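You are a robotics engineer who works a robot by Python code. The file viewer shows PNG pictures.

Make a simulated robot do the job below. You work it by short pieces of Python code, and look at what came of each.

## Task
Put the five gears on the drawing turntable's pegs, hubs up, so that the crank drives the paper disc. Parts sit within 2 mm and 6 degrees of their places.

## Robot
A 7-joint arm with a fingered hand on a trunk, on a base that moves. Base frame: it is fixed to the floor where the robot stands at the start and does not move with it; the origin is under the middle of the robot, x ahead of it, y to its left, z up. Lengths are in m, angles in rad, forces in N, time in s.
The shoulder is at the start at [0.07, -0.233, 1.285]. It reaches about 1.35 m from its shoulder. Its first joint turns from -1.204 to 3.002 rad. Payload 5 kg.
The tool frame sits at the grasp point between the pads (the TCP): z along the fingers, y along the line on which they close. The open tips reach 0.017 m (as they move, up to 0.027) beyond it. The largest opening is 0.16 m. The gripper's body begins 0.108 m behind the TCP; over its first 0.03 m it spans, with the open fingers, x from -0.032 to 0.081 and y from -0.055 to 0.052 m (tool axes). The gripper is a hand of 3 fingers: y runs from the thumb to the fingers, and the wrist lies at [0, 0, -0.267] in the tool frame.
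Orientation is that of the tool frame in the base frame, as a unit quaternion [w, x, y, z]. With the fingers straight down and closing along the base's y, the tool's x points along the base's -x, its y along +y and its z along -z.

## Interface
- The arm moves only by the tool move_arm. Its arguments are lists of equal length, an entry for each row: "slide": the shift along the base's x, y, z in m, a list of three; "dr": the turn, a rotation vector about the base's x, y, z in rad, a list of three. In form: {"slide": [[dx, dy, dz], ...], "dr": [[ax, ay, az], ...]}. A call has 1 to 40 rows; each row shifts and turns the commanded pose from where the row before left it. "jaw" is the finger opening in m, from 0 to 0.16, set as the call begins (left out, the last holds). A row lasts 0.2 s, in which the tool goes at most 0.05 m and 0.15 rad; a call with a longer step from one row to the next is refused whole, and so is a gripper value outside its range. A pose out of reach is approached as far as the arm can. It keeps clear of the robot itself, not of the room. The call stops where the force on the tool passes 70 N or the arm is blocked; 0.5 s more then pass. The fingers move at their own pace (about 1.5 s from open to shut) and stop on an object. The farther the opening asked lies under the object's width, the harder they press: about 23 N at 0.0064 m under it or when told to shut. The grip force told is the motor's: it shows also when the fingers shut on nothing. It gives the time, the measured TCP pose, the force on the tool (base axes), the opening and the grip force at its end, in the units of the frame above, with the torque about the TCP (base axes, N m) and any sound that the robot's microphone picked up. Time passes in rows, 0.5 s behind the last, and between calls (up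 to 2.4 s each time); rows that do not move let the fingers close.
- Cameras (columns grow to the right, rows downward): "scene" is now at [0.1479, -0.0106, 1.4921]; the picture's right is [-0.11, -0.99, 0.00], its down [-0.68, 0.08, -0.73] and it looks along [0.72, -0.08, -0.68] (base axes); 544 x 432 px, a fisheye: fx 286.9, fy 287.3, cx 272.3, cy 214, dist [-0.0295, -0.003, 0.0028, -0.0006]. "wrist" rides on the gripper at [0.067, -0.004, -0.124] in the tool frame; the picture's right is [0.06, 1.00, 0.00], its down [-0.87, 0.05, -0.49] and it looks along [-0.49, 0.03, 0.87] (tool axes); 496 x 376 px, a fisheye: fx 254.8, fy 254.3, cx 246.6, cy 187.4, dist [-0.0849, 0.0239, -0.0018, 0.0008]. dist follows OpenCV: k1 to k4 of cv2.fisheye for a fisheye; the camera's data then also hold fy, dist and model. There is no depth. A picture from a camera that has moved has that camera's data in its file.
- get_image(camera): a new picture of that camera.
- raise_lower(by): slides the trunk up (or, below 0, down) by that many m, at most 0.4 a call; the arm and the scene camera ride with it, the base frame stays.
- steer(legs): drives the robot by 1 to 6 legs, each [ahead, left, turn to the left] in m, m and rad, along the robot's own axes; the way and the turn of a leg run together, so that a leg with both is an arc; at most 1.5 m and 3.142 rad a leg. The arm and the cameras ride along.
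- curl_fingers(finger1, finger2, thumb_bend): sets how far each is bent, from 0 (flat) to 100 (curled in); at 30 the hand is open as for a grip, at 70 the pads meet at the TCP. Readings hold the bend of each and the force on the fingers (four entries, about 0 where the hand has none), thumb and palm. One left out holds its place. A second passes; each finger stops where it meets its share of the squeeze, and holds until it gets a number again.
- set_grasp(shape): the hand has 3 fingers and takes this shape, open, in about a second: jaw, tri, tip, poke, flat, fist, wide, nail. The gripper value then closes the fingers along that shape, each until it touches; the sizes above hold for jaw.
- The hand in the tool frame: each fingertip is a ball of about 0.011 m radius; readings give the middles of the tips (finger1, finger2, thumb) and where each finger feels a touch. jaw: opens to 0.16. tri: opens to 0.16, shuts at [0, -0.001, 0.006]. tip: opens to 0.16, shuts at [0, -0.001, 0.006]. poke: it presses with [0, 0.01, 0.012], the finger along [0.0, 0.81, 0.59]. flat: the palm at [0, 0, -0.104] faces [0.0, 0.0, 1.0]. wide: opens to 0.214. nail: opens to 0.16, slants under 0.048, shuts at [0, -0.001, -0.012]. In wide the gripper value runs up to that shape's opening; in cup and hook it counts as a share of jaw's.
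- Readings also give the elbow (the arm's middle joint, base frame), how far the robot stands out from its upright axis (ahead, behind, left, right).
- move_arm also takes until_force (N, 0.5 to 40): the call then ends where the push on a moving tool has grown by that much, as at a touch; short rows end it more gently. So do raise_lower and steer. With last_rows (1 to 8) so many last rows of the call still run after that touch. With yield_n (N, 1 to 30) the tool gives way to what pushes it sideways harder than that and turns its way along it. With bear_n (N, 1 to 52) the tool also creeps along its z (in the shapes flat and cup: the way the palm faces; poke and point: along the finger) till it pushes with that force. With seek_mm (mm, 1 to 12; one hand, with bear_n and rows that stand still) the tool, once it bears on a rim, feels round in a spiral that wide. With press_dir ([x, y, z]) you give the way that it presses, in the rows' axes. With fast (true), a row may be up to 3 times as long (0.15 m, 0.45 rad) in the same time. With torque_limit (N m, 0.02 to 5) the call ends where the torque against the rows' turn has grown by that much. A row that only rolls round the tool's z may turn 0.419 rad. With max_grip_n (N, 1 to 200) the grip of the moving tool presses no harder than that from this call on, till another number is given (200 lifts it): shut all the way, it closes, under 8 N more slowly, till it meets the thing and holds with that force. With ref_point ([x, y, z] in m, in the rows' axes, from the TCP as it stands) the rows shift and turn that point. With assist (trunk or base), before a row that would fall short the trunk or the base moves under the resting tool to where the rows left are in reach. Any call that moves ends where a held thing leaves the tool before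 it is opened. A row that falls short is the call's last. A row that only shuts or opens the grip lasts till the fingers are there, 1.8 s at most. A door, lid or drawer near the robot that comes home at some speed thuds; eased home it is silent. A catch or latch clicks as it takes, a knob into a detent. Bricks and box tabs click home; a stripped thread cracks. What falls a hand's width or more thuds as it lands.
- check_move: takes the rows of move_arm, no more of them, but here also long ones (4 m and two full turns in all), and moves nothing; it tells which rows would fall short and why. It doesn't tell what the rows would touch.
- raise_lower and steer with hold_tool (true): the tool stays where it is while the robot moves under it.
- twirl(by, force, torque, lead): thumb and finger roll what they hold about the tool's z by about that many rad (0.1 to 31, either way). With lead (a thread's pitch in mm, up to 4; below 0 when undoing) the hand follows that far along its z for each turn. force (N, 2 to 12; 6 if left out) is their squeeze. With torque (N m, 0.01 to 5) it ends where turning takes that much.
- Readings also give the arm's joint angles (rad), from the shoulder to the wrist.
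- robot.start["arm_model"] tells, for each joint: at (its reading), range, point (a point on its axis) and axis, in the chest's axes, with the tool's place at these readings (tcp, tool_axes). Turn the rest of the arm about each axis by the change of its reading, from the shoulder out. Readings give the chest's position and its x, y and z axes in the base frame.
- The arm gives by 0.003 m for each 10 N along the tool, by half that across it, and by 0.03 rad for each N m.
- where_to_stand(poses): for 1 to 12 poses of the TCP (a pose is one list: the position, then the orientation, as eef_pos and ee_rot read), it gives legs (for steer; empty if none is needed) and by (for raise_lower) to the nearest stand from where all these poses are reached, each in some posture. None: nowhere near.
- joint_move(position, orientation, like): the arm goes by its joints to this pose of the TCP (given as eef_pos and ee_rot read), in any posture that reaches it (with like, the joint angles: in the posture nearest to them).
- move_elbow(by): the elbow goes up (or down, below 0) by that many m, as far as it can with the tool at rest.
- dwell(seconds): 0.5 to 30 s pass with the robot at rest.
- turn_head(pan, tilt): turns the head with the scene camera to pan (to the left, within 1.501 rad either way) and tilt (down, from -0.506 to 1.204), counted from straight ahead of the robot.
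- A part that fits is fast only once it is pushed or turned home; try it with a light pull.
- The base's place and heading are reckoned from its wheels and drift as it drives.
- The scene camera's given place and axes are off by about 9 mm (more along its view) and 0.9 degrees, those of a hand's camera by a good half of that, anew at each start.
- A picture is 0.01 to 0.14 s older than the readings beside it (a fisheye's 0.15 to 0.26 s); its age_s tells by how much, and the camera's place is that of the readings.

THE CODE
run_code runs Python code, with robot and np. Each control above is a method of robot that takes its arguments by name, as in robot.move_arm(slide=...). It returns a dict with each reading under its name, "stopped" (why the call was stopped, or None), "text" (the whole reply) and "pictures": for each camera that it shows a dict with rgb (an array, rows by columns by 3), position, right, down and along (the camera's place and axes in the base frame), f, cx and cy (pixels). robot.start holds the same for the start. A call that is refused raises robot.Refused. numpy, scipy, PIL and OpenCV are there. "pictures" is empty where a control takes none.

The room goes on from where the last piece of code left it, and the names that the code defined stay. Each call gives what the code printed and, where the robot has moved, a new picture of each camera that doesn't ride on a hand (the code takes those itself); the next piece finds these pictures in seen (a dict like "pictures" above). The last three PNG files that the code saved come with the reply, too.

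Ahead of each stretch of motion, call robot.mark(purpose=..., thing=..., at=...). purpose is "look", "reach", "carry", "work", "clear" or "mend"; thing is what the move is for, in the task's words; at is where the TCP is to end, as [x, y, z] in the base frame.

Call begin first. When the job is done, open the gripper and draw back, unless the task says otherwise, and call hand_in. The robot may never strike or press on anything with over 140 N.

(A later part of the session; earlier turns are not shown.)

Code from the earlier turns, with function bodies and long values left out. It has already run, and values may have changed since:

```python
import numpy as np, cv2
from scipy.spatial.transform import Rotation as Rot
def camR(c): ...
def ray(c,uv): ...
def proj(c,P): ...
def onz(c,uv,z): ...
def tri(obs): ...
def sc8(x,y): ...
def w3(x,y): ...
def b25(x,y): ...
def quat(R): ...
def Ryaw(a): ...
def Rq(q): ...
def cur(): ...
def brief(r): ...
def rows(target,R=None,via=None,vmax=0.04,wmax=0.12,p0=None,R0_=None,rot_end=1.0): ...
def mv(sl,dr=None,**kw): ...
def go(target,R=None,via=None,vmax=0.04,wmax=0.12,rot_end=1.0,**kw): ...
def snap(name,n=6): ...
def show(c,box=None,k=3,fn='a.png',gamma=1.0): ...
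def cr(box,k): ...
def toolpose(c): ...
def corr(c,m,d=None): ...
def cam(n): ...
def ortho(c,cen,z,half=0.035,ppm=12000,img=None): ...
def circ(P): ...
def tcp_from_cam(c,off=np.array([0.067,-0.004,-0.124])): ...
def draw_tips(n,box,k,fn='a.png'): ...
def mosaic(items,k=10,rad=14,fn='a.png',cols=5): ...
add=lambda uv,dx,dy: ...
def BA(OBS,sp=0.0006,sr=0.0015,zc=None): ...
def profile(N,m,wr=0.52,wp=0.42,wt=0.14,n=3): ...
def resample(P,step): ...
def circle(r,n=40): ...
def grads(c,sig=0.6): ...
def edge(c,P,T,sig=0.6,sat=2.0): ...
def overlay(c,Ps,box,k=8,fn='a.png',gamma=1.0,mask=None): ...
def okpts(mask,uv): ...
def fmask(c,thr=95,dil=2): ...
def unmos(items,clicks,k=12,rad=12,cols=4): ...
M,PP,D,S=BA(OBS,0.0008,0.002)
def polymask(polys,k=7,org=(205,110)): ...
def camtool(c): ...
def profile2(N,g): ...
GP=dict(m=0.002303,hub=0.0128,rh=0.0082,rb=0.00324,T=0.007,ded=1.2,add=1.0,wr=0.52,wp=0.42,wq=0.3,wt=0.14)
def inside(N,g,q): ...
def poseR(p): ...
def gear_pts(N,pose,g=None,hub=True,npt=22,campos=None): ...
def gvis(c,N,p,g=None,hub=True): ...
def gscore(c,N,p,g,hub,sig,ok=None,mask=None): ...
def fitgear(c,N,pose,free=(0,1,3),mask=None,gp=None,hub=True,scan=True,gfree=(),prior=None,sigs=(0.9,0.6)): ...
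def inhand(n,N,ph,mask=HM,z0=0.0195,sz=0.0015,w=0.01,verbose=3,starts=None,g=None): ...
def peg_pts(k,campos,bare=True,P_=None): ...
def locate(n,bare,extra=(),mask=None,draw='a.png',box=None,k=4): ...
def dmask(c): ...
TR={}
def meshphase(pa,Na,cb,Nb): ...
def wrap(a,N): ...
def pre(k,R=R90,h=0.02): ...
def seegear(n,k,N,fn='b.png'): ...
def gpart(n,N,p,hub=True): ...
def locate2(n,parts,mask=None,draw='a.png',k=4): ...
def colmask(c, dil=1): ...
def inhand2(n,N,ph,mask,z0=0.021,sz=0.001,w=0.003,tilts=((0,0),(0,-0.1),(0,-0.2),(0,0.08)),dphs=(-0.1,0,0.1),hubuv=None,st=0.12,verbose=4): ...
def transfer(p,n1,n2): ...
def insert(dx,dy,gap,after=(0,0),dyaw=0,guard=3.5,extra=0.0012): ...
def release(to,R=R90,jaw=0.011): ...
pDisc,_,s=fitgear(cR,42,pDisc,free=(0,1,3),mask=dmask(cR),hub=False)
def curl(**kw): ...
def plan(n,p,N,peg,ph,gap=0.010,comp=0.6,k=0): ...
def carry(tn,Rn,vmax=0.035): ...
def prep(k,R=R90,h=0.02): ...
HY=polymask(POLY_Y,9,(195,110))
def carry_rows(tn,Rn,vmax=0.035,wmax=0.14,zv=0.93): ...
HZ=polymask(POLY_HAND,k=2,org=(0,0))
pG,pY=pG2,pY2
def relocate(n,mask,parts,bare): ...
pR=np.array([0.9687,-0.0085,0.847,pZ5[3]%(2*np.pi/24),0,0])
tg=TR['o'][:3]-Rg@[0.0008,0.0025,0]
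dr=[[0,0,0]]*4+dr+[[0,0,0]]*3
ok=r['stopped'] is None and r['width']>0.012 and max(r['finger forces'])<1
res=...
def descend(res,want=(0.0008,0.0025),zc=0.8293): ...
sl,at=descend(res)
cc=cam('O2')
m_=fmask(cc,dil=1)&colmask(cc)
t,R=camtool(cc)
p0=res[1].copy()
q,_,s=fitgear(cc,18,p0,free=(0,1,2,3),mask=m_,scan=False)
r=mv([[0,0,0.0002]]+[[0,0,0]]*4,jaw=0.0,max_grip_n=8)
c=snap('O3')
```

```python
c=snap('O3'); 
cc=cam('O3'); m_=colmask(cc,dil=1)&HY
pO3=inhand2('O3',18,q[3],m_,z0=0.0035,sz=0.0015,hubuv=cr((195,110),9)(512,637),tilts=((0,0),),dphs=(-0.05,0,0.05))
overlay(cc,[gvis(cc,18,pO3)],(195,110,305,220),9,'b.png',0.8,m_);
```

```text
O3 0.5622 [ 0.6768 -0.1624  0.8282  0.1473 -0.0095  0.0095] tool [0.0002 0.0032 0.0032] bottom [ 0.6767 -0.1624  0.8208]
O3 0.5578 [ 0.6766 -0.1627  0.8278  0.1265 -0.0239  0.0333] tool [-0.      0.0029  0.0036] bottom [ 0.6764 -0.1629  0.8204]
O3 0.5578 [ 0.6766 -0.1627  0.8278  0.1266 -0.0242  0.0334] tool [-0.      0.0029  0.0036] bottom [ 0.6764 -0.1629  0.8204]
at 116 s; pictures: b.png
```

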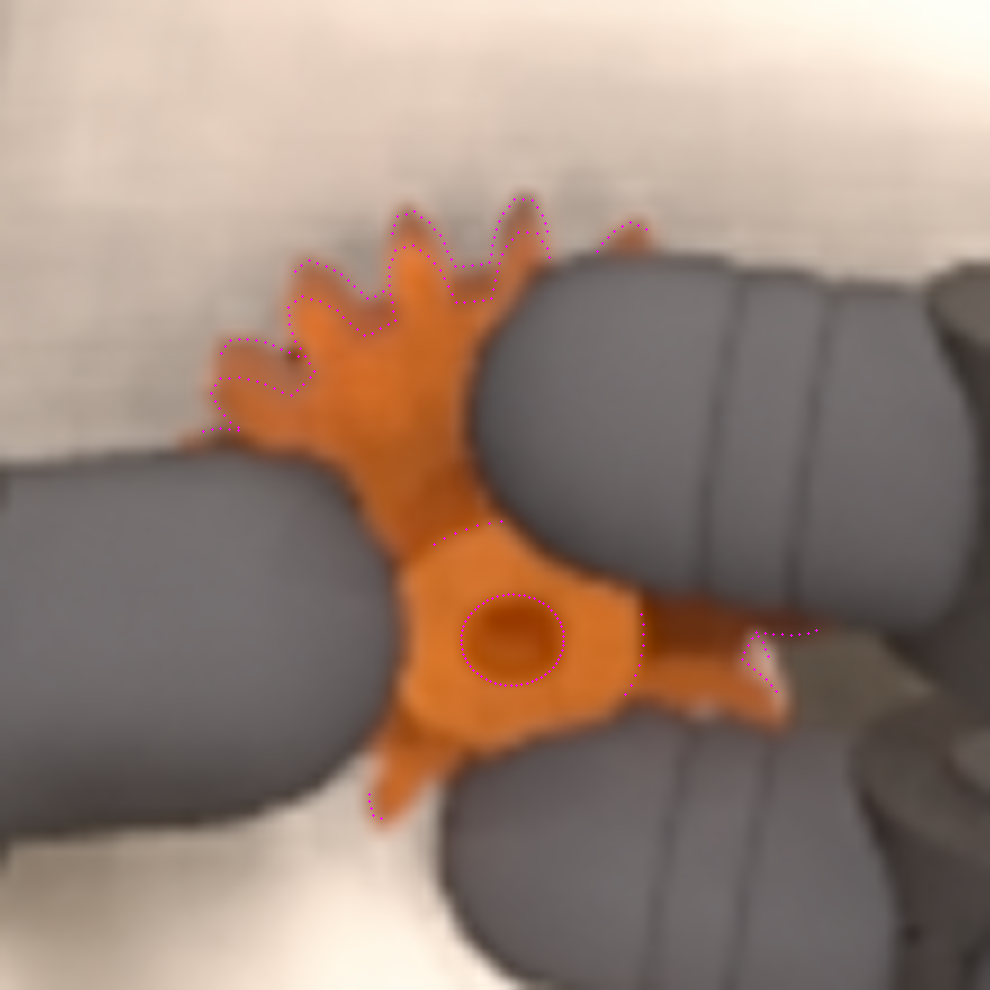

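```python
pO3[4:]=0
tn,Rn,sh,rv=plan('O3',pO3,18,'p5',0.175,gap=0.010,comp=0.0,k=-1)
tn=tn-np.array([0.0004,-0.0015,0.0025])
# keep the commanded tool vertical as it is: only the yaw changes
t0,R0c=cur(); dyaw=wrap(0.175-pO3[3],18)-2*np.pi/18
Rn=Rot.from_rotvec([0,0,dyaw]).as_matrix()@R0c
print(tn,np.degrees(dyaw))
lift=[[0,0,0.002],[0,0,0.003],[0,0,0.005],[0,0,0.008]]
sl,dr=rows(tn+[0,0,0.016],Rn,via=[[t0[0],t0[1],0.925],[tn[0]-0.02,tn[1]-0.005,0.935]],vmax=0.035,wmax=0.14,p0=t0+[0,0,0.018])
sl+=[[0,0,-0.007],[0,0,-0.005],[0,0,-0.003],[0,0,-0.001]]; dr+=[[0,0,0]]*4
print(np.cumsum(lift+sl,0)+t0)
chk=robot.check_move(slide=lift+sl,dr=[[0,0,0]]*4+dr)['text']; print(chk)
if 'every row is in reach' in chk:
    robot.mark(purpose='carry',thing='orange gear to its peg',at=[float(x) for x in tn])
    r=mv(lift)
    c=snap('O4',n=3); show(c,(195,110,305,220),9,'a.png',0.8)
    cc=cam('O4'); m_=colmask(cc,dil=1)&HY
    pO4=inhand2('O4',18,pO3[3],m_,z0=0.0035,sz=0.0015,hubuv=cr((195,110),9)(520,632),tilts=((0,0),),dphs=(-0.05,0,0.05))
```

```text
turn -18.411868158797446 lean [ 0.001  -0.0012  0.    ] shift [0.2646 0.0898 0.0523]
[ 0.938  -0.0723  0.8813] -18.411868158797446
[[ 0.6749 -0.1625  0.8324]
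 [ 0.6749 -0.1625  0.8354]
 [ 0.6749 -0.1625  0.8404]
 [ 0.6749 -0.1625  0.8484]
 [ 0.6768 -0.1619  0.8596]
 [ 0.6893 -0.1575  0.878 ]
 [ 0.7172 -0.1477  0.8955]
 [ 0.748  -0.137   0.9062]
 [ 0.7799 -0.1259  0.913 ]
 [ 0.8122 -0.1147  0.917 ]
 [ 0.8447 -0.1035  0.9186]
 [ 0.8773 -0.0923  0.9175]
 [ 0.9095 -0.0814  0.9126]
 [ 0.93   -0.0747  0.9049]
 [ 0.938  -0.0723  0.8973]
 [ 0.938  -0.0723  0.8903]
 [ 0.938  -0.0723  0.8853]
 [ 0.938  -0.0723  0.8823]
 [ 0.938  -0.0723  0.8813]]
every row is in reach
fingertips at the last pose, as now bent (base frame): [[0.946, -0.058, 0.894], [0.946, -0.088, 0.894], [0.923, -0.073, 0.895]]
{'stopped': None, 'time': 117.1, 'eef_pos': [0.6739, -0.164, 0.849], 'ee_rot': [-0.004, 0.588, 0.809, 0.0], 'wrist_force': [0.3, 0.4, 1.2], 'wrist_torque': [0.01, 0.03, 0.0], 'width': 0.0014, 'gripper_force': 7.8, 'finger forces': [4.5, 3.4, 0.1, 0.0, 5.9, 0.0], 'fingertips': [[0.015, 0.0086, -0.013], [-0.0155, 0.0078, -0.0133], [-0.0004, -0.0138, -0.0133]], 'joint angles': [1.791, 0.817, -2.063, 2.353, -1.227, -0.12, 2.738]}
  EXTRA: ['touch: [[0.008, 0.0047, -0.012], [-0.0067, 0.0046, -0.0126], [0.001, -0.0042, -0.0129]]', "joints allow a turn about the tool's z of: [0.175, -5.76]"]
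O4 0.585 [ 0.6772 -0.1644  0.8466  0.1569 -0.0171  0.0009] tool [0.0001 0.004  0.0033] bottom [ 0.6772 -0.1645  0.8392]
O4 0.5846 [ 0.6772 -0.1644  0.8465  0.1571 -0.0165  0.0008] tool [0.0001 0.004  0.0034] bottom [ 0.6772 -0.1645  0.8391]
O4 0.5828 [ 0.6771 -0.1649  0.846   0.1375 -0.0379  0.0207] tool [-0.0004  0.0038  0.0039] bottom [ 0.677  -0.1651  0.8386]
at 117 s; pictures: scene, a.png
```

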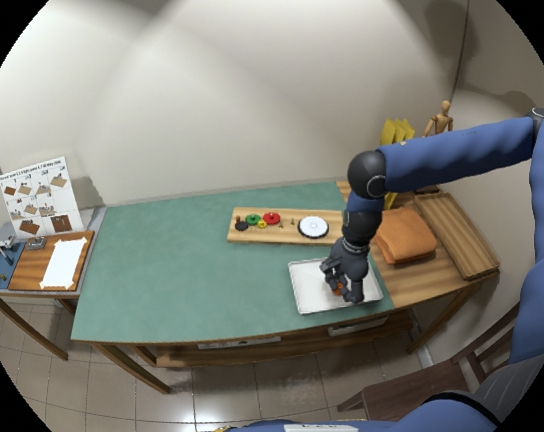

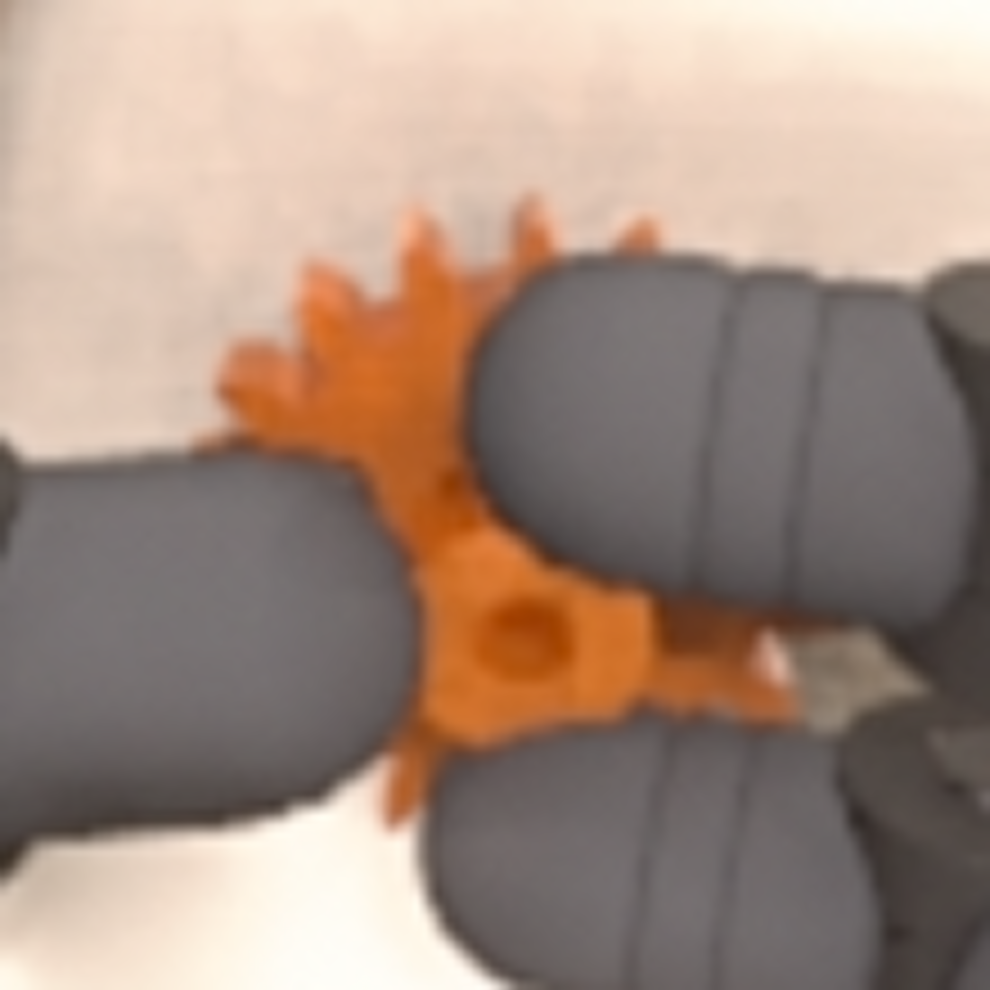

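```python
sl[-5][0]-=0.0008
r=mv(sl,dr)
c=snap('O5'); show(c,None,2,'c.png',0.8); show(c,(195,110,305,220),9,'b.png',0.8)
```

```text
{'stopped': None, 'time': 120.4, 'eef_pos': [0.9384, -0.0722, 0.8818], 'ee_rot': [-0.001, 0.708, 0.707, 0.0], 'wrist_force': [0.0, -0.8, 1.5], 'wrist_torque': [0.03, -0.01, -0.01], 'width': 0.0013, 'gripper_force': 8.4, 'finger forces': [4.6, 3.5, 0.0, 0.0, 5.6, 0.0], 'fingertips': [[0.015, 0.0086, -0.013], [-0.0155, 0.0078, -0.0133], [-0.0004, -0.0138, -0.0133]], 'joint angles': [1.785, 0.511, -1.99, 1.723, -1.236, 0.134, 2.772]}
  EXTRA: ['touch: [[0.0081, 0.0055, -0.0129], [-0.0076, 0.0048, -0.0136], [0.0006, -0.0058, -0.0131]]', "joints allow a turn about the tool's z of: [0.175, -5.934]"]
at 120 s; pictures: scene, c.png, b.png
```

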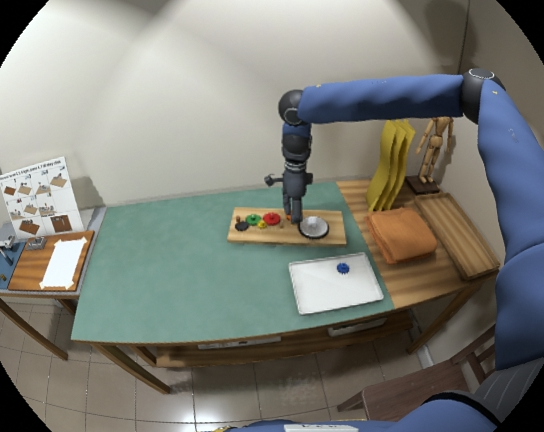

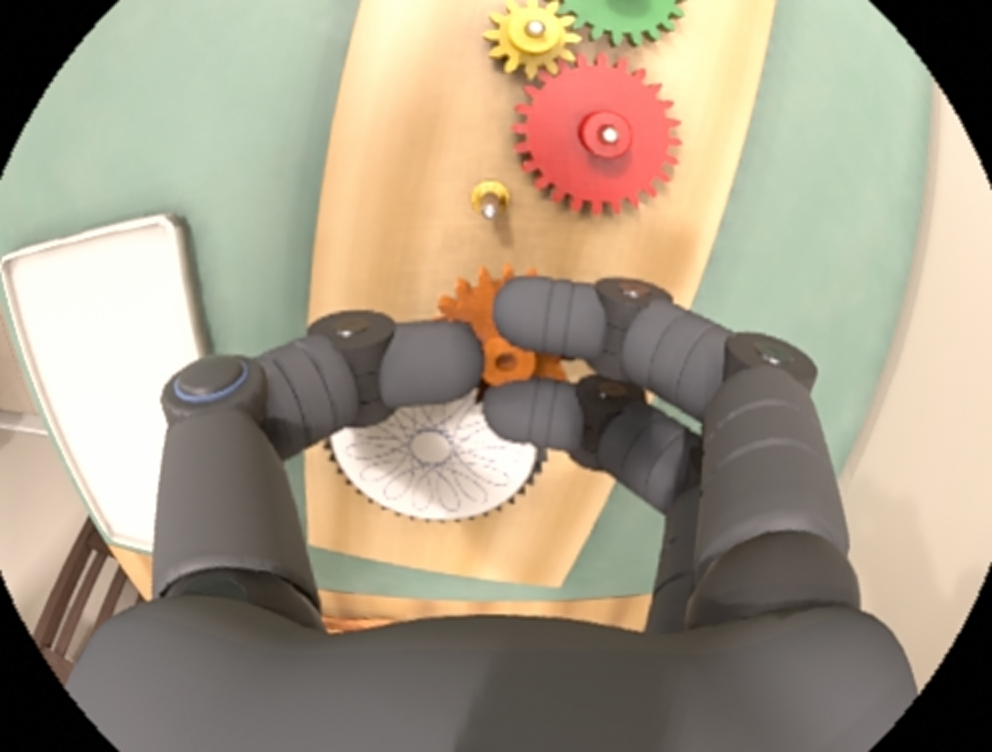

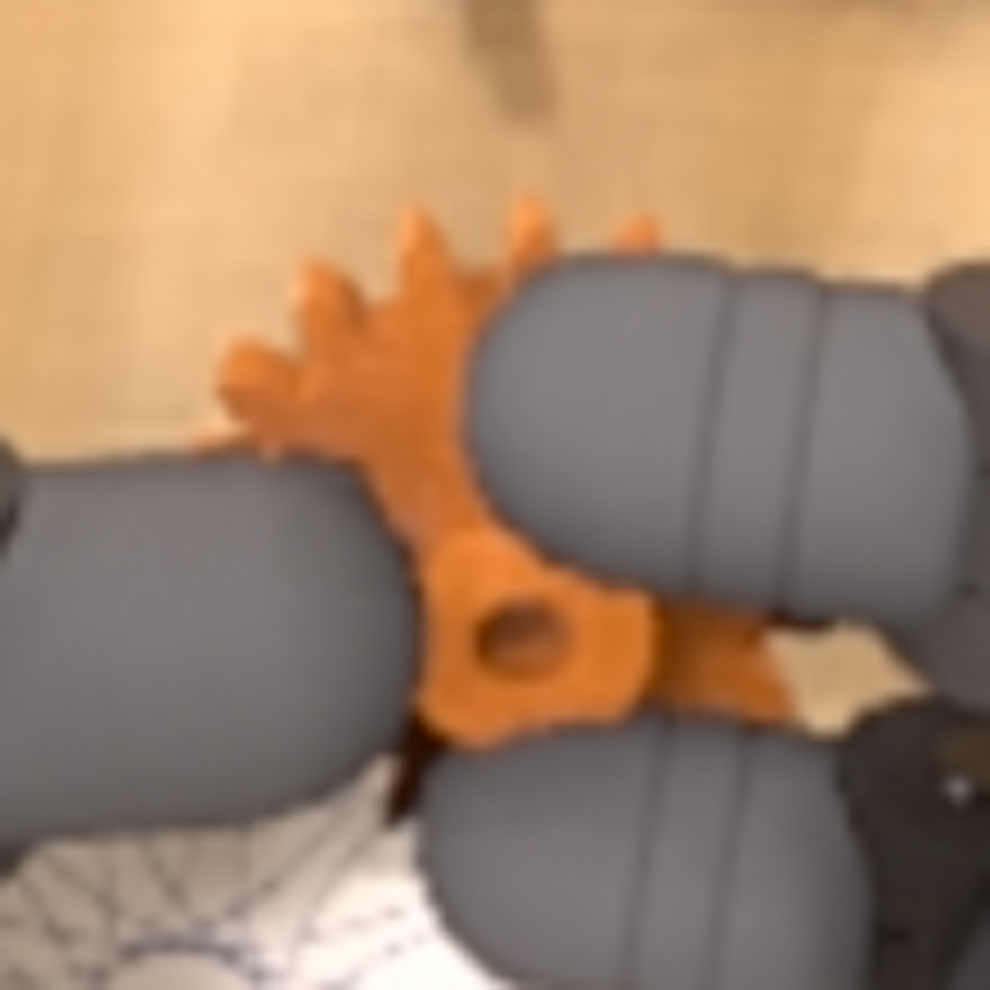

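```python
om=polymask([[(430,300),(460,265),(540,255),(580,300),(590,400),(460,420),(425,330)]],k=2,org=(0,0))
mO=HZ&om
def refit(n,mask,parts,bare,its=2,extra=()):
    parts=[[N,p.copy(),h] for N,p,h in parts]
    for it in range(its):
        locate(n,bare,extra=[gpart(n,N,p,h) for N,p,h in parts]+list(extra),mask=mask,k=4); c=cam(n)
        for P in parts: P[1]=fitgear(c,P[0],P[1],free=(3,),mask=mask,hub=P[2],scan=False)[0]
    for N,p,h in parts:
        q,_,s=fitgear(c,N,p,mask=mask,hub=h,scan=False); print(N,'phase',round(p[3],4),'free',q,(q-p)[:2]*1000,round(s,3))
    return [P[1] for P in parts]
out=refit('O5',mO,[(24,pR,True),(12,pY,True),(21,pG,True)],['p4'])
cc=cam('O5')
q,_,s=fitgear(cc,42,pDisc,mask=mO,hub=False,scan=False); print('disc',q,(q-pDisc)[:2]*1000,s)
pt=transfer(pO4,'O4','O5'); print('transfer',pt,'bottom',pt[:3]+poseR(pt)@[0,0,-GP['T']],'p5t',PP['p5t'])
m_=colmask(cc,dil=1)&HY
pO5=inhand2('O5',18,pt[3],m_,z0=0.003,sz=0.001,hubuv=cr((195,110),9)(523,637),tilts=((0,0),),dphs=(-0.03,0,0.03))
overlay(cc,[gvis(cc,18,pO5),gvis(cc,42,pDisc,hub=False)],(155,110,305,270),6,'b.png',0.8,HZ);
```

```text
O5 d [ 0.4969 -1.2112  2.8559 -0.3632  4.5616  1.4678] score 0.42718255767272584 1167
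O5 d [ 0.8664 -1.0925  2.2123  0.8558  5.044  -4.908 ] score 0.44967323729888903 1175
24 phase 0.1741 free [ 0.9688 -0.0085  0.847   0.1741  0.      0.    ] [0.0825 0.003 ] 0.361
12 phase 0.2909 free [0.9438 0.0246 0.8472 0.2977 0.     0.    ] [-0.2559 -0.0846] 0.442
21 phase 0.2573 free [0.9714 0.0513 0.8473 0.2559 0.     0.    ] [0.036  0.0323] 0.741
disc [ 0.913  -0.1399  0.847   0.038   0.      0.    ] [-0.8713 -2.3926] 0.5451650767738077
transfer [ 0.94   -0.0741  0.8797 -0.1633 -0.0233  0.013 ] bottom [ 0.9399 -0.0743  0.8723] p5t [ 0.9417 -0.0736  0.8632]
O5 0.5342 [ 0.9399 -0.074   0.88   -0.1702 -0.0285  0.0151] tool [0.0001 0.0039 0.003 ] bottom [ 0.9398 -0.0742  0.8726]
O5 0.5329 [ 0.9399 -0.074   0.88   -0.1702 -0.0274  0.0153] tool [0.0001 0.0039 0.003 ] bottom [ 0.9398 -0.0742  0.8726]
O5 0.5329 [ 0.9399 -0.074   0.88   -0.1701 -0.0285  0.0151] tool [0.0001 0.0039 0.0031] bottom [ 0.9398 -0.0742  0.8726]
at 120 s; pictures: a.png, b.png
```

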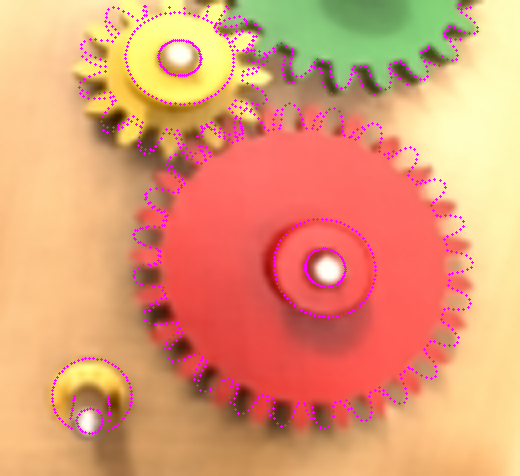

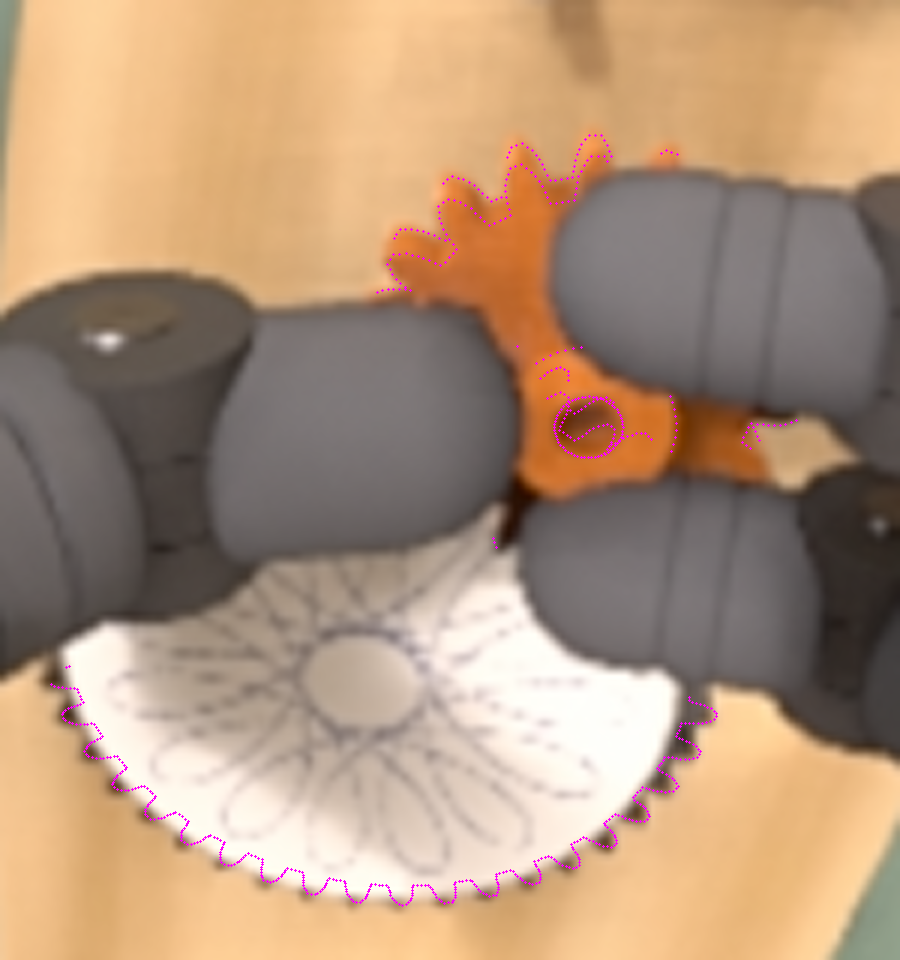

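```python
cc=cam('O5')
pR=fitgear(cc,24,pR,free=(3,),mask=mO,scan=True)[0]; pY=fitgear(cc,12,pY,free=(3,),mask=mO,scan=True)[0]; pG=fitgear(cc,21,pG,free=(3,),mask=mO,scan=True)[0]
print(pR,pY,pG)
pR,pY,pG=refit('O5',mO,[(24,pR,True),(12,pY,True),(21,pG,True)],['p4'])
cc=cam('O5')
q,_,s=fitgear(cc,42,pDisc,mask=mO,hub=False,scan=True); print('disc',q,(q-pDisc)[:2]*1000,s)
q,_,s=fitgear(cc,42,pDisc,free=(3,),mask=mO,hub=False,scan=True); print('disc',q,s)
pt=transfer(pO4,'O4','O5'); print('transfer',pt,'bottom',pt[:3]+poseR(pt)@[0,0,-GP['T']],'p5t',PP['p5t'])
m_=colmask(cc,dil=1)&HY
pO5=inhand2('O5',18,pt[3],m_,z0=0.003,sz=0.001,hubuv=cr((195,110),9)(523,637),tilts=((0,0),),dphs=(-0.03,0,0.03))
overlay(cc,[gvis(cc,18,pO5),gvis(cc,42,pDisc,hub=False)],(155,110,305,270),6,'b.png',0.8,HZ);
print('mesh checks: y from g',meshphase(pG,21,PP['p2b'],12),pY[3],'r from y',meshphase(pY,12,PP['p3b'],24),pR[3])
```

```text
[ 0.9687 -0.0085  0.847   0.0396  0.      0.    ] [0.944  0.0247 0.8472 0.0269 0.     0.    ] [0.9713 0.0513 0.8473 0.2573 0.     0.    ]
O5 d [ 0.5988 -0.9355  2.0472  0.457   2.8554 -5.0461] score 0.5800650766935516 1166
O5 d [ 0.501  -0.9986  1.8906  1.1985  1.9158 -5.6597] score 0.5812073615172367 1167
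24 phase 0.038 free [ 0.9688 -0.0085  0.847   0.0382  0.      0.    ] [0.0824 0.0393] 0.539
12 phase 0.0421 free [0.9439 0.0247 0.8472 0.0409 0.     0.    ] [-0.1276 -0.0312] 0.643
21 phase 0.2631 free [0.9715 0.0514 0.8473 0.2562 0.     0.    ] [0.1965 0.1131] 0.742
disc [ 0.9131 -0.1379  0.847   0.0794  0.      0.    ] [-0.8008 -0.4158] 0.4891619810195473
disc [ 0.9139 -0.1375  0.847   0.0739  0.      0.    ] 0.4691998730907149
transfer [ 0.94   -0.0739  0.8794 -0.1641 -0.0229  0.0099] bottom [ 0.9399 -0.0741  0.872 ] p5t [ 0.9417 -0.0736  0.8632]
O5 0.5342 [ 0.9399 -0.0739  0.8797 -0.1709 -0.028   0.0122] tool [0.0001 0.0039 0.0031] bottom [ 0.9398 -0.0741  0.8723]
O5 0.5329 [ 0.9399 -0.0739  0.8797 -0.1709 -0.028   0.0122] tool [0.0001 0.0039 0.003 ] bottom [ 0.9398 -0.0741  0.8723]
O5 0.5329 [ 0.9399 -0.0739  0.8797 -0.1709 -0.0279  0.012 ] tool [0.0001 0.0039 0.003 ] bottom [ 0.9398 -0.0741  0.8723]
mesh checks: y from g 0.09440621035707675 0.04209992347489367 r from y 0.02058840310556992 0.03799836097489368
at 120 s; pictures: a.png, b.png
```

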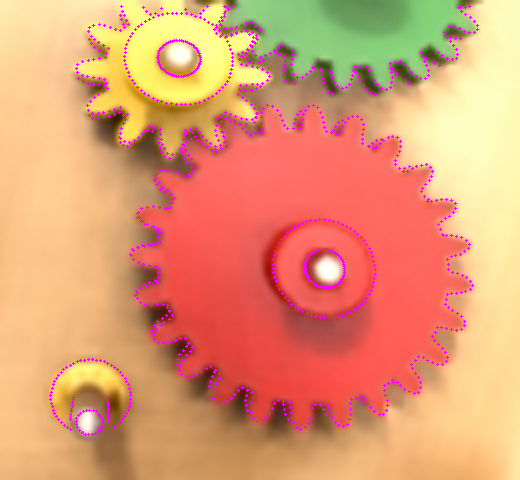

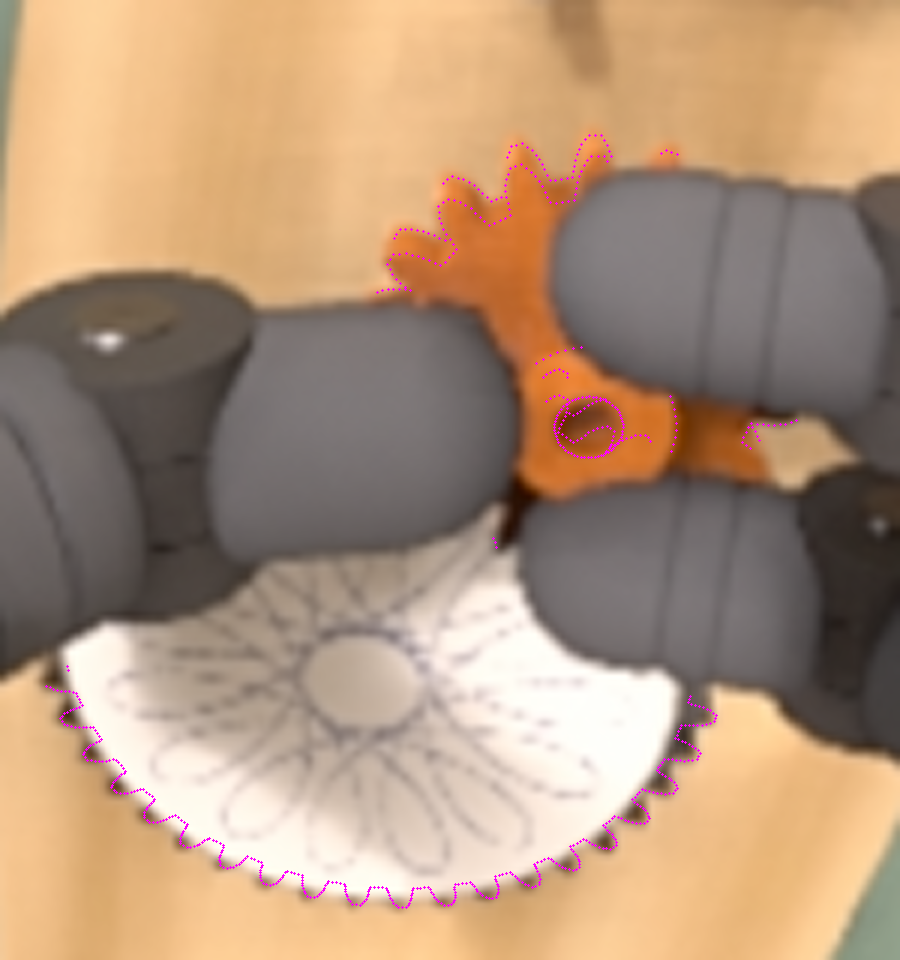

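```python
phB=meshphase(pR,24,PP['p4b'],15); pBw=np.r_[PP['p4b'][:2],0.847,phB,0,0]
phO=meshphase(pBw,15,PP['p5b'],18); phOd=meshphase(pDisc,42,PP['p5b'],18)
print('blue',phB,'orange from blue',phO,'from disc',phOd,'now',pO5[3]%(2*np.pi/18))
d1=wrap(phOd+0.01-pO5[3],18); d2=wrap(phO-(phOd+0.01),18); print(d1,d2)
dx,dy=0.0018,0.0003
sl=[[dx/2,dy/2,-0.002]]*2+[[0,0,-0.0015]]*6+[[0,0,-0.0025]]*6+[[0,0,-0.0011]]*4+[[0,0,-0.0006]]*2
dr=[[0,0,d1/2]]*2+[[0,0,0]]*12+[[0,0,d2/4]]*4+[[0,0,0]]*2
print(np.sum(sl,0))
robot.mark(purpose='carry',thing='orange gear onto its peg',at=[0.9402,-0.0722,0.848])
r=mv(sl,dr,until_force=5,ref_point=[0.0039,0,0])
c=snap('O6'); show(c,None,2,'c.png',0.8); show(c,(195,110,305,220),9,'b.png',0.8)
pR,pY=refit('O6',mO,[(24,pR,True),(12,pY,True)],['p4'])
pt=transfer(pO5,'O5','O6'); print('transfer',pt,'bottom',pt[:3]+poseR(pt)@[0,0,-GP['T']],'p5t',PP['p5t'])
```

```text
blue 0.22273885138639393 orange from blue 0.2952646671577451 from disc 0.1931205571301151 now 0.17817369652203302
0.024946860608082128 0.09214411002762993
[ 0.0018  0.0003 -0.0336]
{'stopped': None, 'time': 124.6, 'eef_pos': [0.9383, -0.0725, 0.8484], 'ee_rot': [0.001, 0.666, 0.746, -0.001], 'wrist_force': [-1.2, -0.7, -0.3], 'wrist_torque': [0.02, -0.03, -0.05], 'width': 0.0016, 'gripper_force': 7.8, 'finger forces': [4.4, 4.5, 0.1, 0.0, 6.2, 0.0], 'fingertips': [[0.015, 0.0086, -0.013], [-0.0155, 0.0078, -0.0133], [-0.0004, -0.0138, -0.0133]], 'joint angles': [1.763, 0.501, -2.026, 1.709, -1.192, 0.112, 2.655]}
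  EXTRA: ['touch: [[0.0076, 0.0051, -0.0124], [-0.0065, 0.0046, -0.0134], [0.0014, -0.0042, -0.014]]', "joints allow a turn about the tool's z of: [0.349, -5.76]"]
O6 d [ 1.1115  0.1762  1.1697  3.0607  1.3556 -7.1784] score 0.584496746723577 907
O6 d [ 1.094   0.1776  1.2137  2.9488  1.3847 -7.2323] score 0.5845527520508755 906
24 phase 0.0386 free [ 0.9688 -0.0085  0.847   0.0387  0.      0.    ] [ 0.1061 -0.0108] 0.567
12 phase 0.0362 free [0.9439 0.0248 0.8472 0.0396 0.     0.    ] [-0.1855  0.109 ] 0.718
transfer [ 0.9414 -0.0746  0.8467 -0.0575 -0.0298  0.0064] bottom [ 0.9413 -0.0748  0.8393] p5t [ 0.9417 -0.0736  0.8632]
at 125 s; pictures: scene, c.png, b.png, a.png
```

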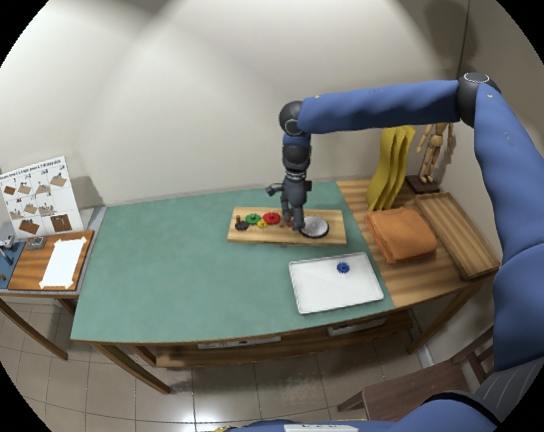

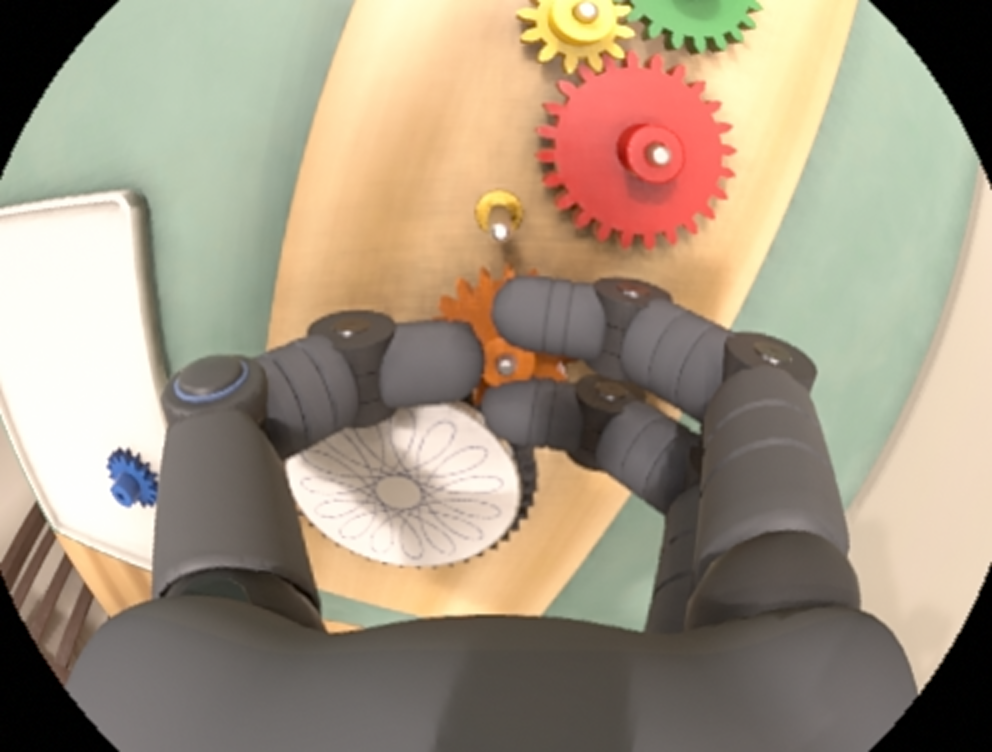

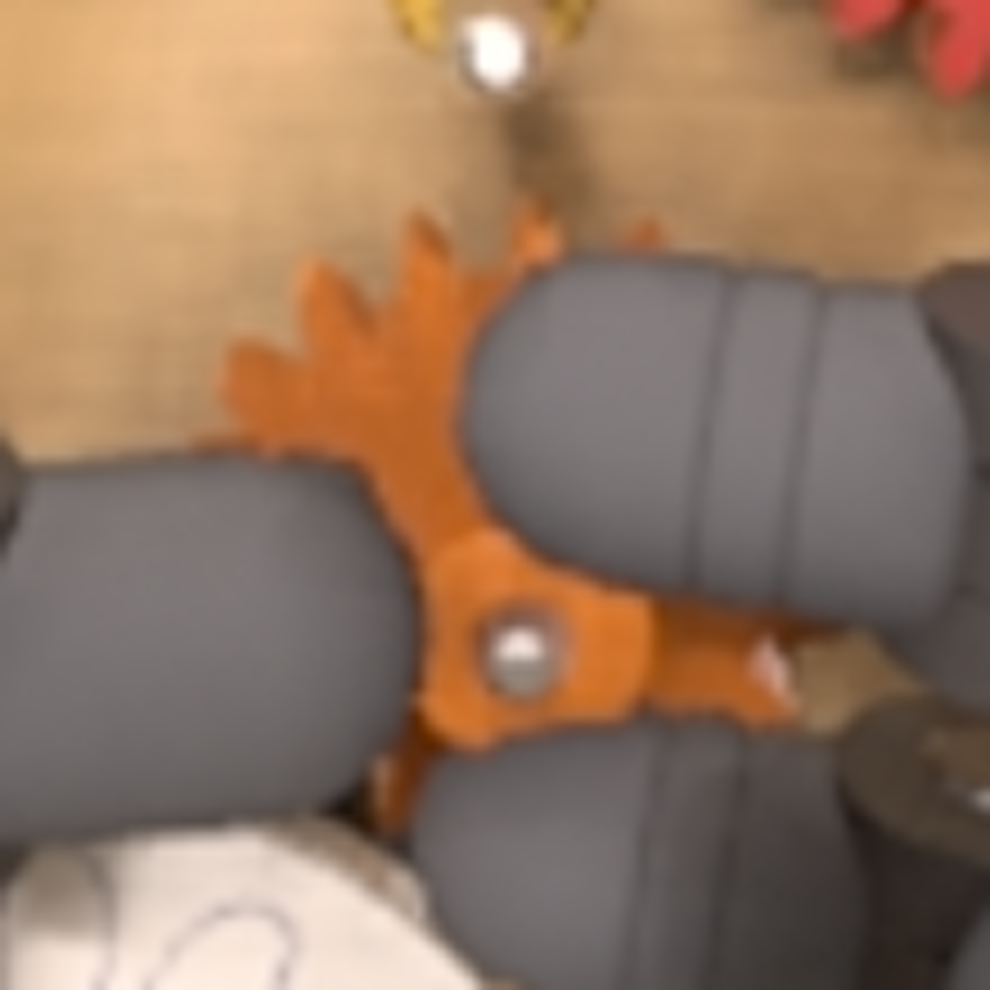

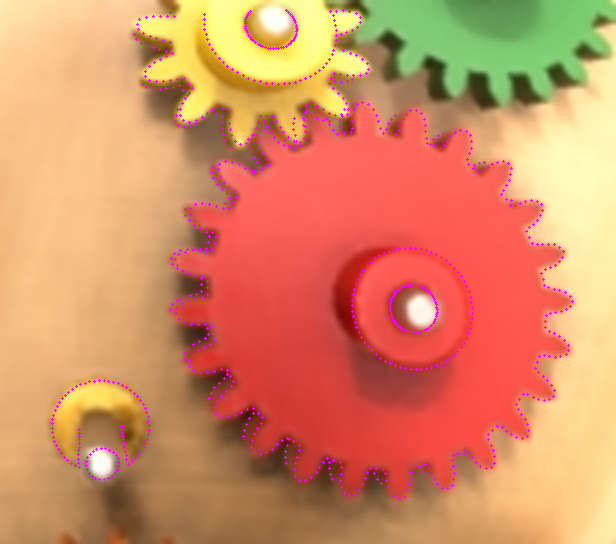

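```python
cc=cam('O6'); m_=colmask(cc,dil=1)&HY
pO6=inhand2('O6',18,pt[3],m_,z0=0.003,sz=0.002,hubuv=cr((195,110),9)(523,640),tilts=((0,0),),dphs=(-0.03,0,0.03))
Rg=Ryaw(np.radians(15))
tg=TR['b'][:3]-Rg@[0.0008,0.0025,0]; tg[2]=0.856
t,R=cur()
up=[[0,0,0],[0,0,0.001],[0,0,0.005],[0,0,0.010],[0,0,0.010]]
sl,dr=rows(tg+[0,0,0.010],Rg,via=[[t[0]-0.02,t[1]-0.01,0.92],[tg[0]+0.02,tg[1]+0.015,0.91]],vmax=0.04,wmax=0.148,p0=t+[0,0,0.026])
sl=sl+[[0,0,-0.006],[0,0,-0.003],[0,0,-0.001]]; dr=dr+[[0,0,0]]*3
print(len(sl)); print(np.c_[np.cumsum(up+sl,0)+t,np.degrees(np.cumsum([[0,0,0]]*5+dr,0)[:,2])])
chk=robot.check_move(slide=up+sl,dr=[[0,0,0]]*5+dr)['text']; print(chk)
ok='every row is in reach' in chk
if ok:
    robot.mark(purpose='clear',thing='orange gear',at=[float(x) for x in t+[0,0,0.026]])
    r=mv(up,jaw=0.02)
    ok=r['stopped'] is None and r['width']>0.012 and max(r['finger forces'])<1
    c=snap('O7'); show(c,None,2,'c.png',0.8)
    pR,pY=refit('O7',mO,[(24,pR,True),(12,pY,True)],['p4'])
    cc=cam('O7'); m_=colmask(cc,dil=1)&fmask(cc,dil=1)
    pO=fitgear(cc,18,np.r_[PP['p5b'][:2],0.847,0.29,0,0],free=(0,1,2,3),mask=m_,scan=True)[0]; print('orange',pO)
    overlay(cc,[gvis(cc,18,pO)],(195,110,305,220),9,'b.png',0.8,m_)
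```

```text
O6 0.4391 [ 0.9412 -0.0744  0.8476 -0.072  -0.0195  0.009 ] tool [0.0003 0.0037 0.0021] bottom [ 0.9411 -0.0746  0.8402]
O6 0.4374 [ 0.9412 -0.0745  0.8476 -0.071  -0.0201  0.0077] tool [0.0003 0.0038 0.0022] bottom [ 0.9412 -0.0746  0.8402]
O6 0.4374 [ 0.9412 -0.0744  0.8476 -0.0709 -0.02    0.0077] tool [0.0003 0.0038 0.0021] bottom [ 0.9412 -0.0746  0.8402]
17
[[ 0.9383 -0.0725  0.8484  0.    ]
 [ 0.9383 -0.0725  0.8494  0.    ]
 [ 0.9383 -0.0725  0.8544  0.    ]
 [ 0.9383 -0.0725  0.8644  0.    ]
 [ 0.9383 -0.0725  0.8744  0.    ]
 [ 0.9352 -0.0742  0.8799  2.7365]
 [ 0.9268 -0.0795  0.8882  8.2095]
 [ 0.9119 -0.0895  0.8962 16.4191]
 [ 0.8963 -0.1003  0.9008 24.6286]
 [ 0.8804 -0.1115  0.9032 32.8381]
 [ 0.8645 -0.1229  0.9041 41.0477]
 [ 0.8485 -0.1343  0.9037 49.2572]
 [ 0.8327 -0.1457  0.9021 57.4667]
 [ 0.817  -0.1571  0.8992 65.6763]
 [ 0.8016 -0.1684  0.8948 73.8858]
 [ 0.7866 -0.1794  0.8886 82.0954]
 [ 0.7726 -0.1897  0.8797 90.3049]
 [ 0.7646 -0.1956  0.8713 95.7779]
 [ 0.7615 -0.1979  0.866  98.5144]
 [ 0.7615 -0.1979  0.86   98.5144]
 [ 0.7615 -0.1979  0.857  98.5144]
 [ 0.7615 -0.1979  0.856  98.5144]]
every row is in reach
fingertips at the last pose, as now bent (base frame): [[0.745, -0.194, 0.868], [0.774, -0.187, 0.869], [0.765, -0.212, 0.87]]
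{'stopped': None, 'time': 126.6, 'eef_pos': [0.9375, -0.0729, 0.8732], 'ee_rot': [0.001, 0.666, 0.746, 0.0], 'wrist_force': [-0.2, 0.4, 0.4], 'wrist_torque': [-0.02, -0.04, -0.05], 'width': 0.0199, 'gripper_force': 0.1, 'finger forces': [0.0, 0.0, 0.0, 0.0, 0.0, 0.0], 'fingertips': [[0.0147, 0.0206, -0.0124], [-0.0154, 0.0213, -0.0111], [-0.0004, -0.0224, -0.013]], 'joint angles': [1.789, 0.506, -2.005, 1.719, -1.222, 0.133, 2.658]}
  EXTRA: ["joints allow a turn about the tool's z of: [0.349, -5.76]"]
O7 d [ 0.4804 -0.4071 -2.6869  0.5035  3.8207 -5.7724] score 0.5698343171192182 997
O7 d [ 0.4967 -0.4167 -2.6563  0.4472  3.9165 -5.192 ] score 0.569777698028977 998
24 phase 0.0407 free [ 0.9689 -0.0085  0.847   0.0408  0.      0.    ] [ 0.1509 -0.0103] 0.557
12 phase 0.0413 free [0.9439 0.0248 0.8472 0.0457 0.     0.    ] [-0.1121  0.1   ] 0.656
orange [ 0.9415 -0.0746  0.8458  0.0696  0.      0.    ]
at 127 s; pictures: scene, c.png, a.png, b.png
```

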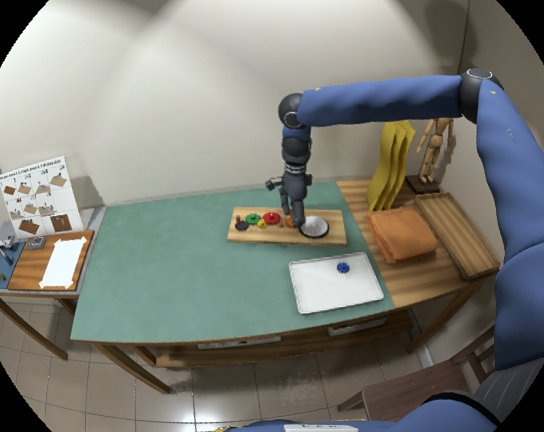

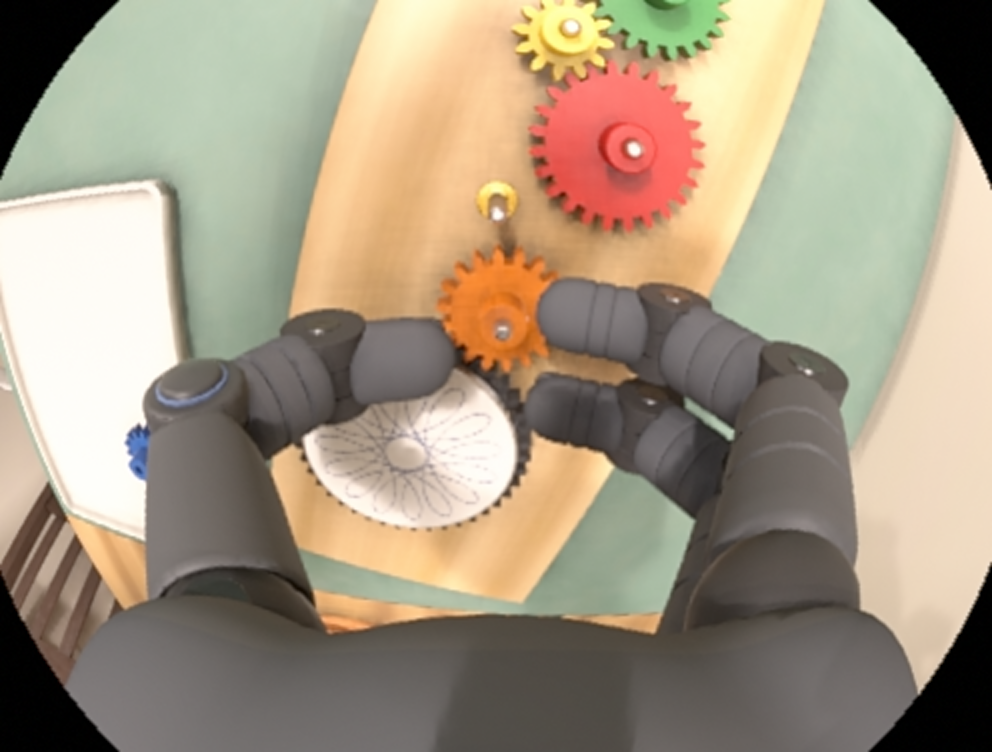

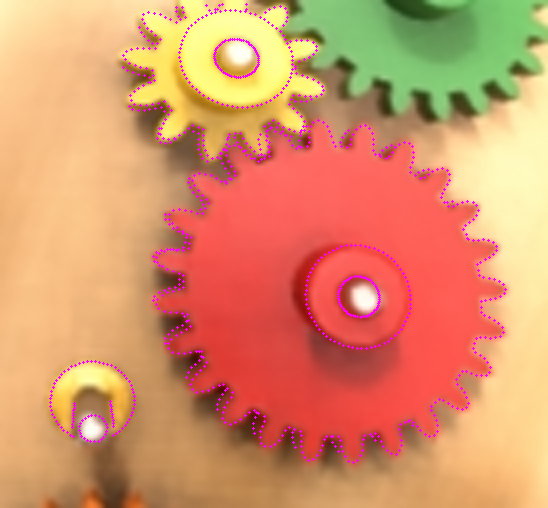

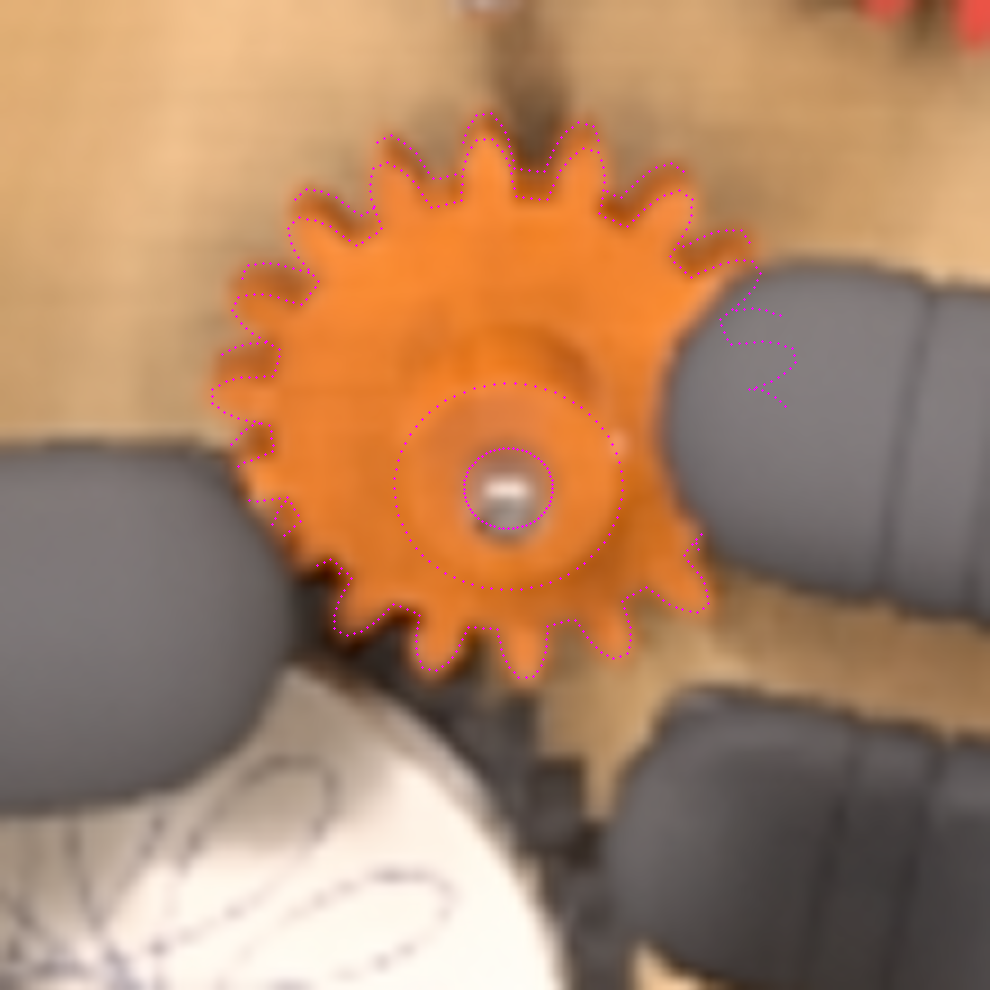

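```python
pO=np.array([0.9414,-0.0745,0.847,0.0696,0,0])
phB=meshphase(pR,24,PP['p4b'],15); pBw=np.r_[PP['p4b'][:2],0.847,phB,0,0]
phO=meshphase(pBw,15,pO,18); need=wrap(phO-pO[3],18); print(phB,phO,need)
t,R=camtool(cam('O7')); ref=pO[:3]-t; print(ref,R.T@ref)
t0,_=cur(); h=t0[2]-0.8478; f=h-0.003
robot.mark(purpose='mend',thing='orange gear turned back so that the blue gear can mesh',at=[float(t0[0]),float(t0[1]),0.8478])
sl=[[0.0002,0,-f*0.25]]*2+[[0,0,-f*0.25],[0,0,-f*0.15],[0,0,-f*0.1]]+[[0,0,-0.001]]*6
r=mv(sl,until_force=2.5)
def see_orange(n):
    global pR,pY
    pR,pY=refit(n,mO,[(24,pR,True),(12,pY,True)],['p4'])
    cc=cam(n); m_=colmask(cc,dil=1)&fmask(cc,dil=1)
    q=fitgear(cc,18,pO,free=(0,1,3),mask=m_,scan=True)[0]; t,R=camtool(cc); print('orange',q,'tool',R.T@(q[:3]-t))
    overlay(cc,[gvis(cc,18,q)],(195,110,305,220),9,'b.png',0.8,m_); return q,q[:3]-t
c=snap('O8'); q,ref=see_orange('O8')
```

```text
0.21836385138639347 0.2778490405209602 -0.1408168098779057
[ 0.0033  0.0002 -0.0263] [0.0001 0.0034 0.0263]
{'stopped': "stopped in row 11: the force on the tool changed by as much as was asked; the commanded pose now lies on the row's line, as far along as the tool got", 'time': 129.4, 'eef_pos': [0.9393, -0.0729, 0.8478], 'ee_rot': [0.001, 0.666, 0.746, -0.001], 'wrist_force': [-0.4, -0.3, 1.1], 'wrist_torque': [-0.02, 0.0, 0.0], 'width': 0.02, 'gripper_force': 0.1, 'finger forces': [0.1, 1.0, 0.0, 0.0, 0.5, 0.1], 'fingertips': [[0.015, 0.0194, -0.0114], [-0.0149, 0.0201, -0.0126], [-0.0004, -0.0224, -0.013]], 'joint angles': [1.752, 0.499, -2.019, 1.702, -1.196, 0.105, 2.649]}
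  EXTRA: ['touch: [-, [-0.0115, 0.0153, -0.0009], [0.0011, -0.0157, -0.0012]]', "joints allow a turn about the tool's z of: [0.349, -5.76]", "stopped in row 11: the force on the tool changed by as much as was asked; the commanded pose now lies on the row's line, as far along as the tool got"]
O8 d [ 0.2998 -1.4343  0.6811  1.3457  3.4983 -5.4921] score 0.585911595643418 921
O8 d [ 0.2857 -1.4492  0.7035  1.5904  3.5717 -5.9544] score 0.5863195055961997 921
24 phase 0.039 free [ 0.9688 -0.0086  0.847   0.0394  0.      0.    ] [ 0.1034 -0.0625] 0.573
12 phase 0.0366 free [0.9438 0.0248 0.8472 0.0438 0.     0.    ] [-0.2266  0.1006] 0.72
orange [ 0.9413 -0.074   0.847   0.0692  0.      0.    ] tool [0.0006 0.0026 0.0019]
at 129 s; pictures: scene, a.png, b.png
```

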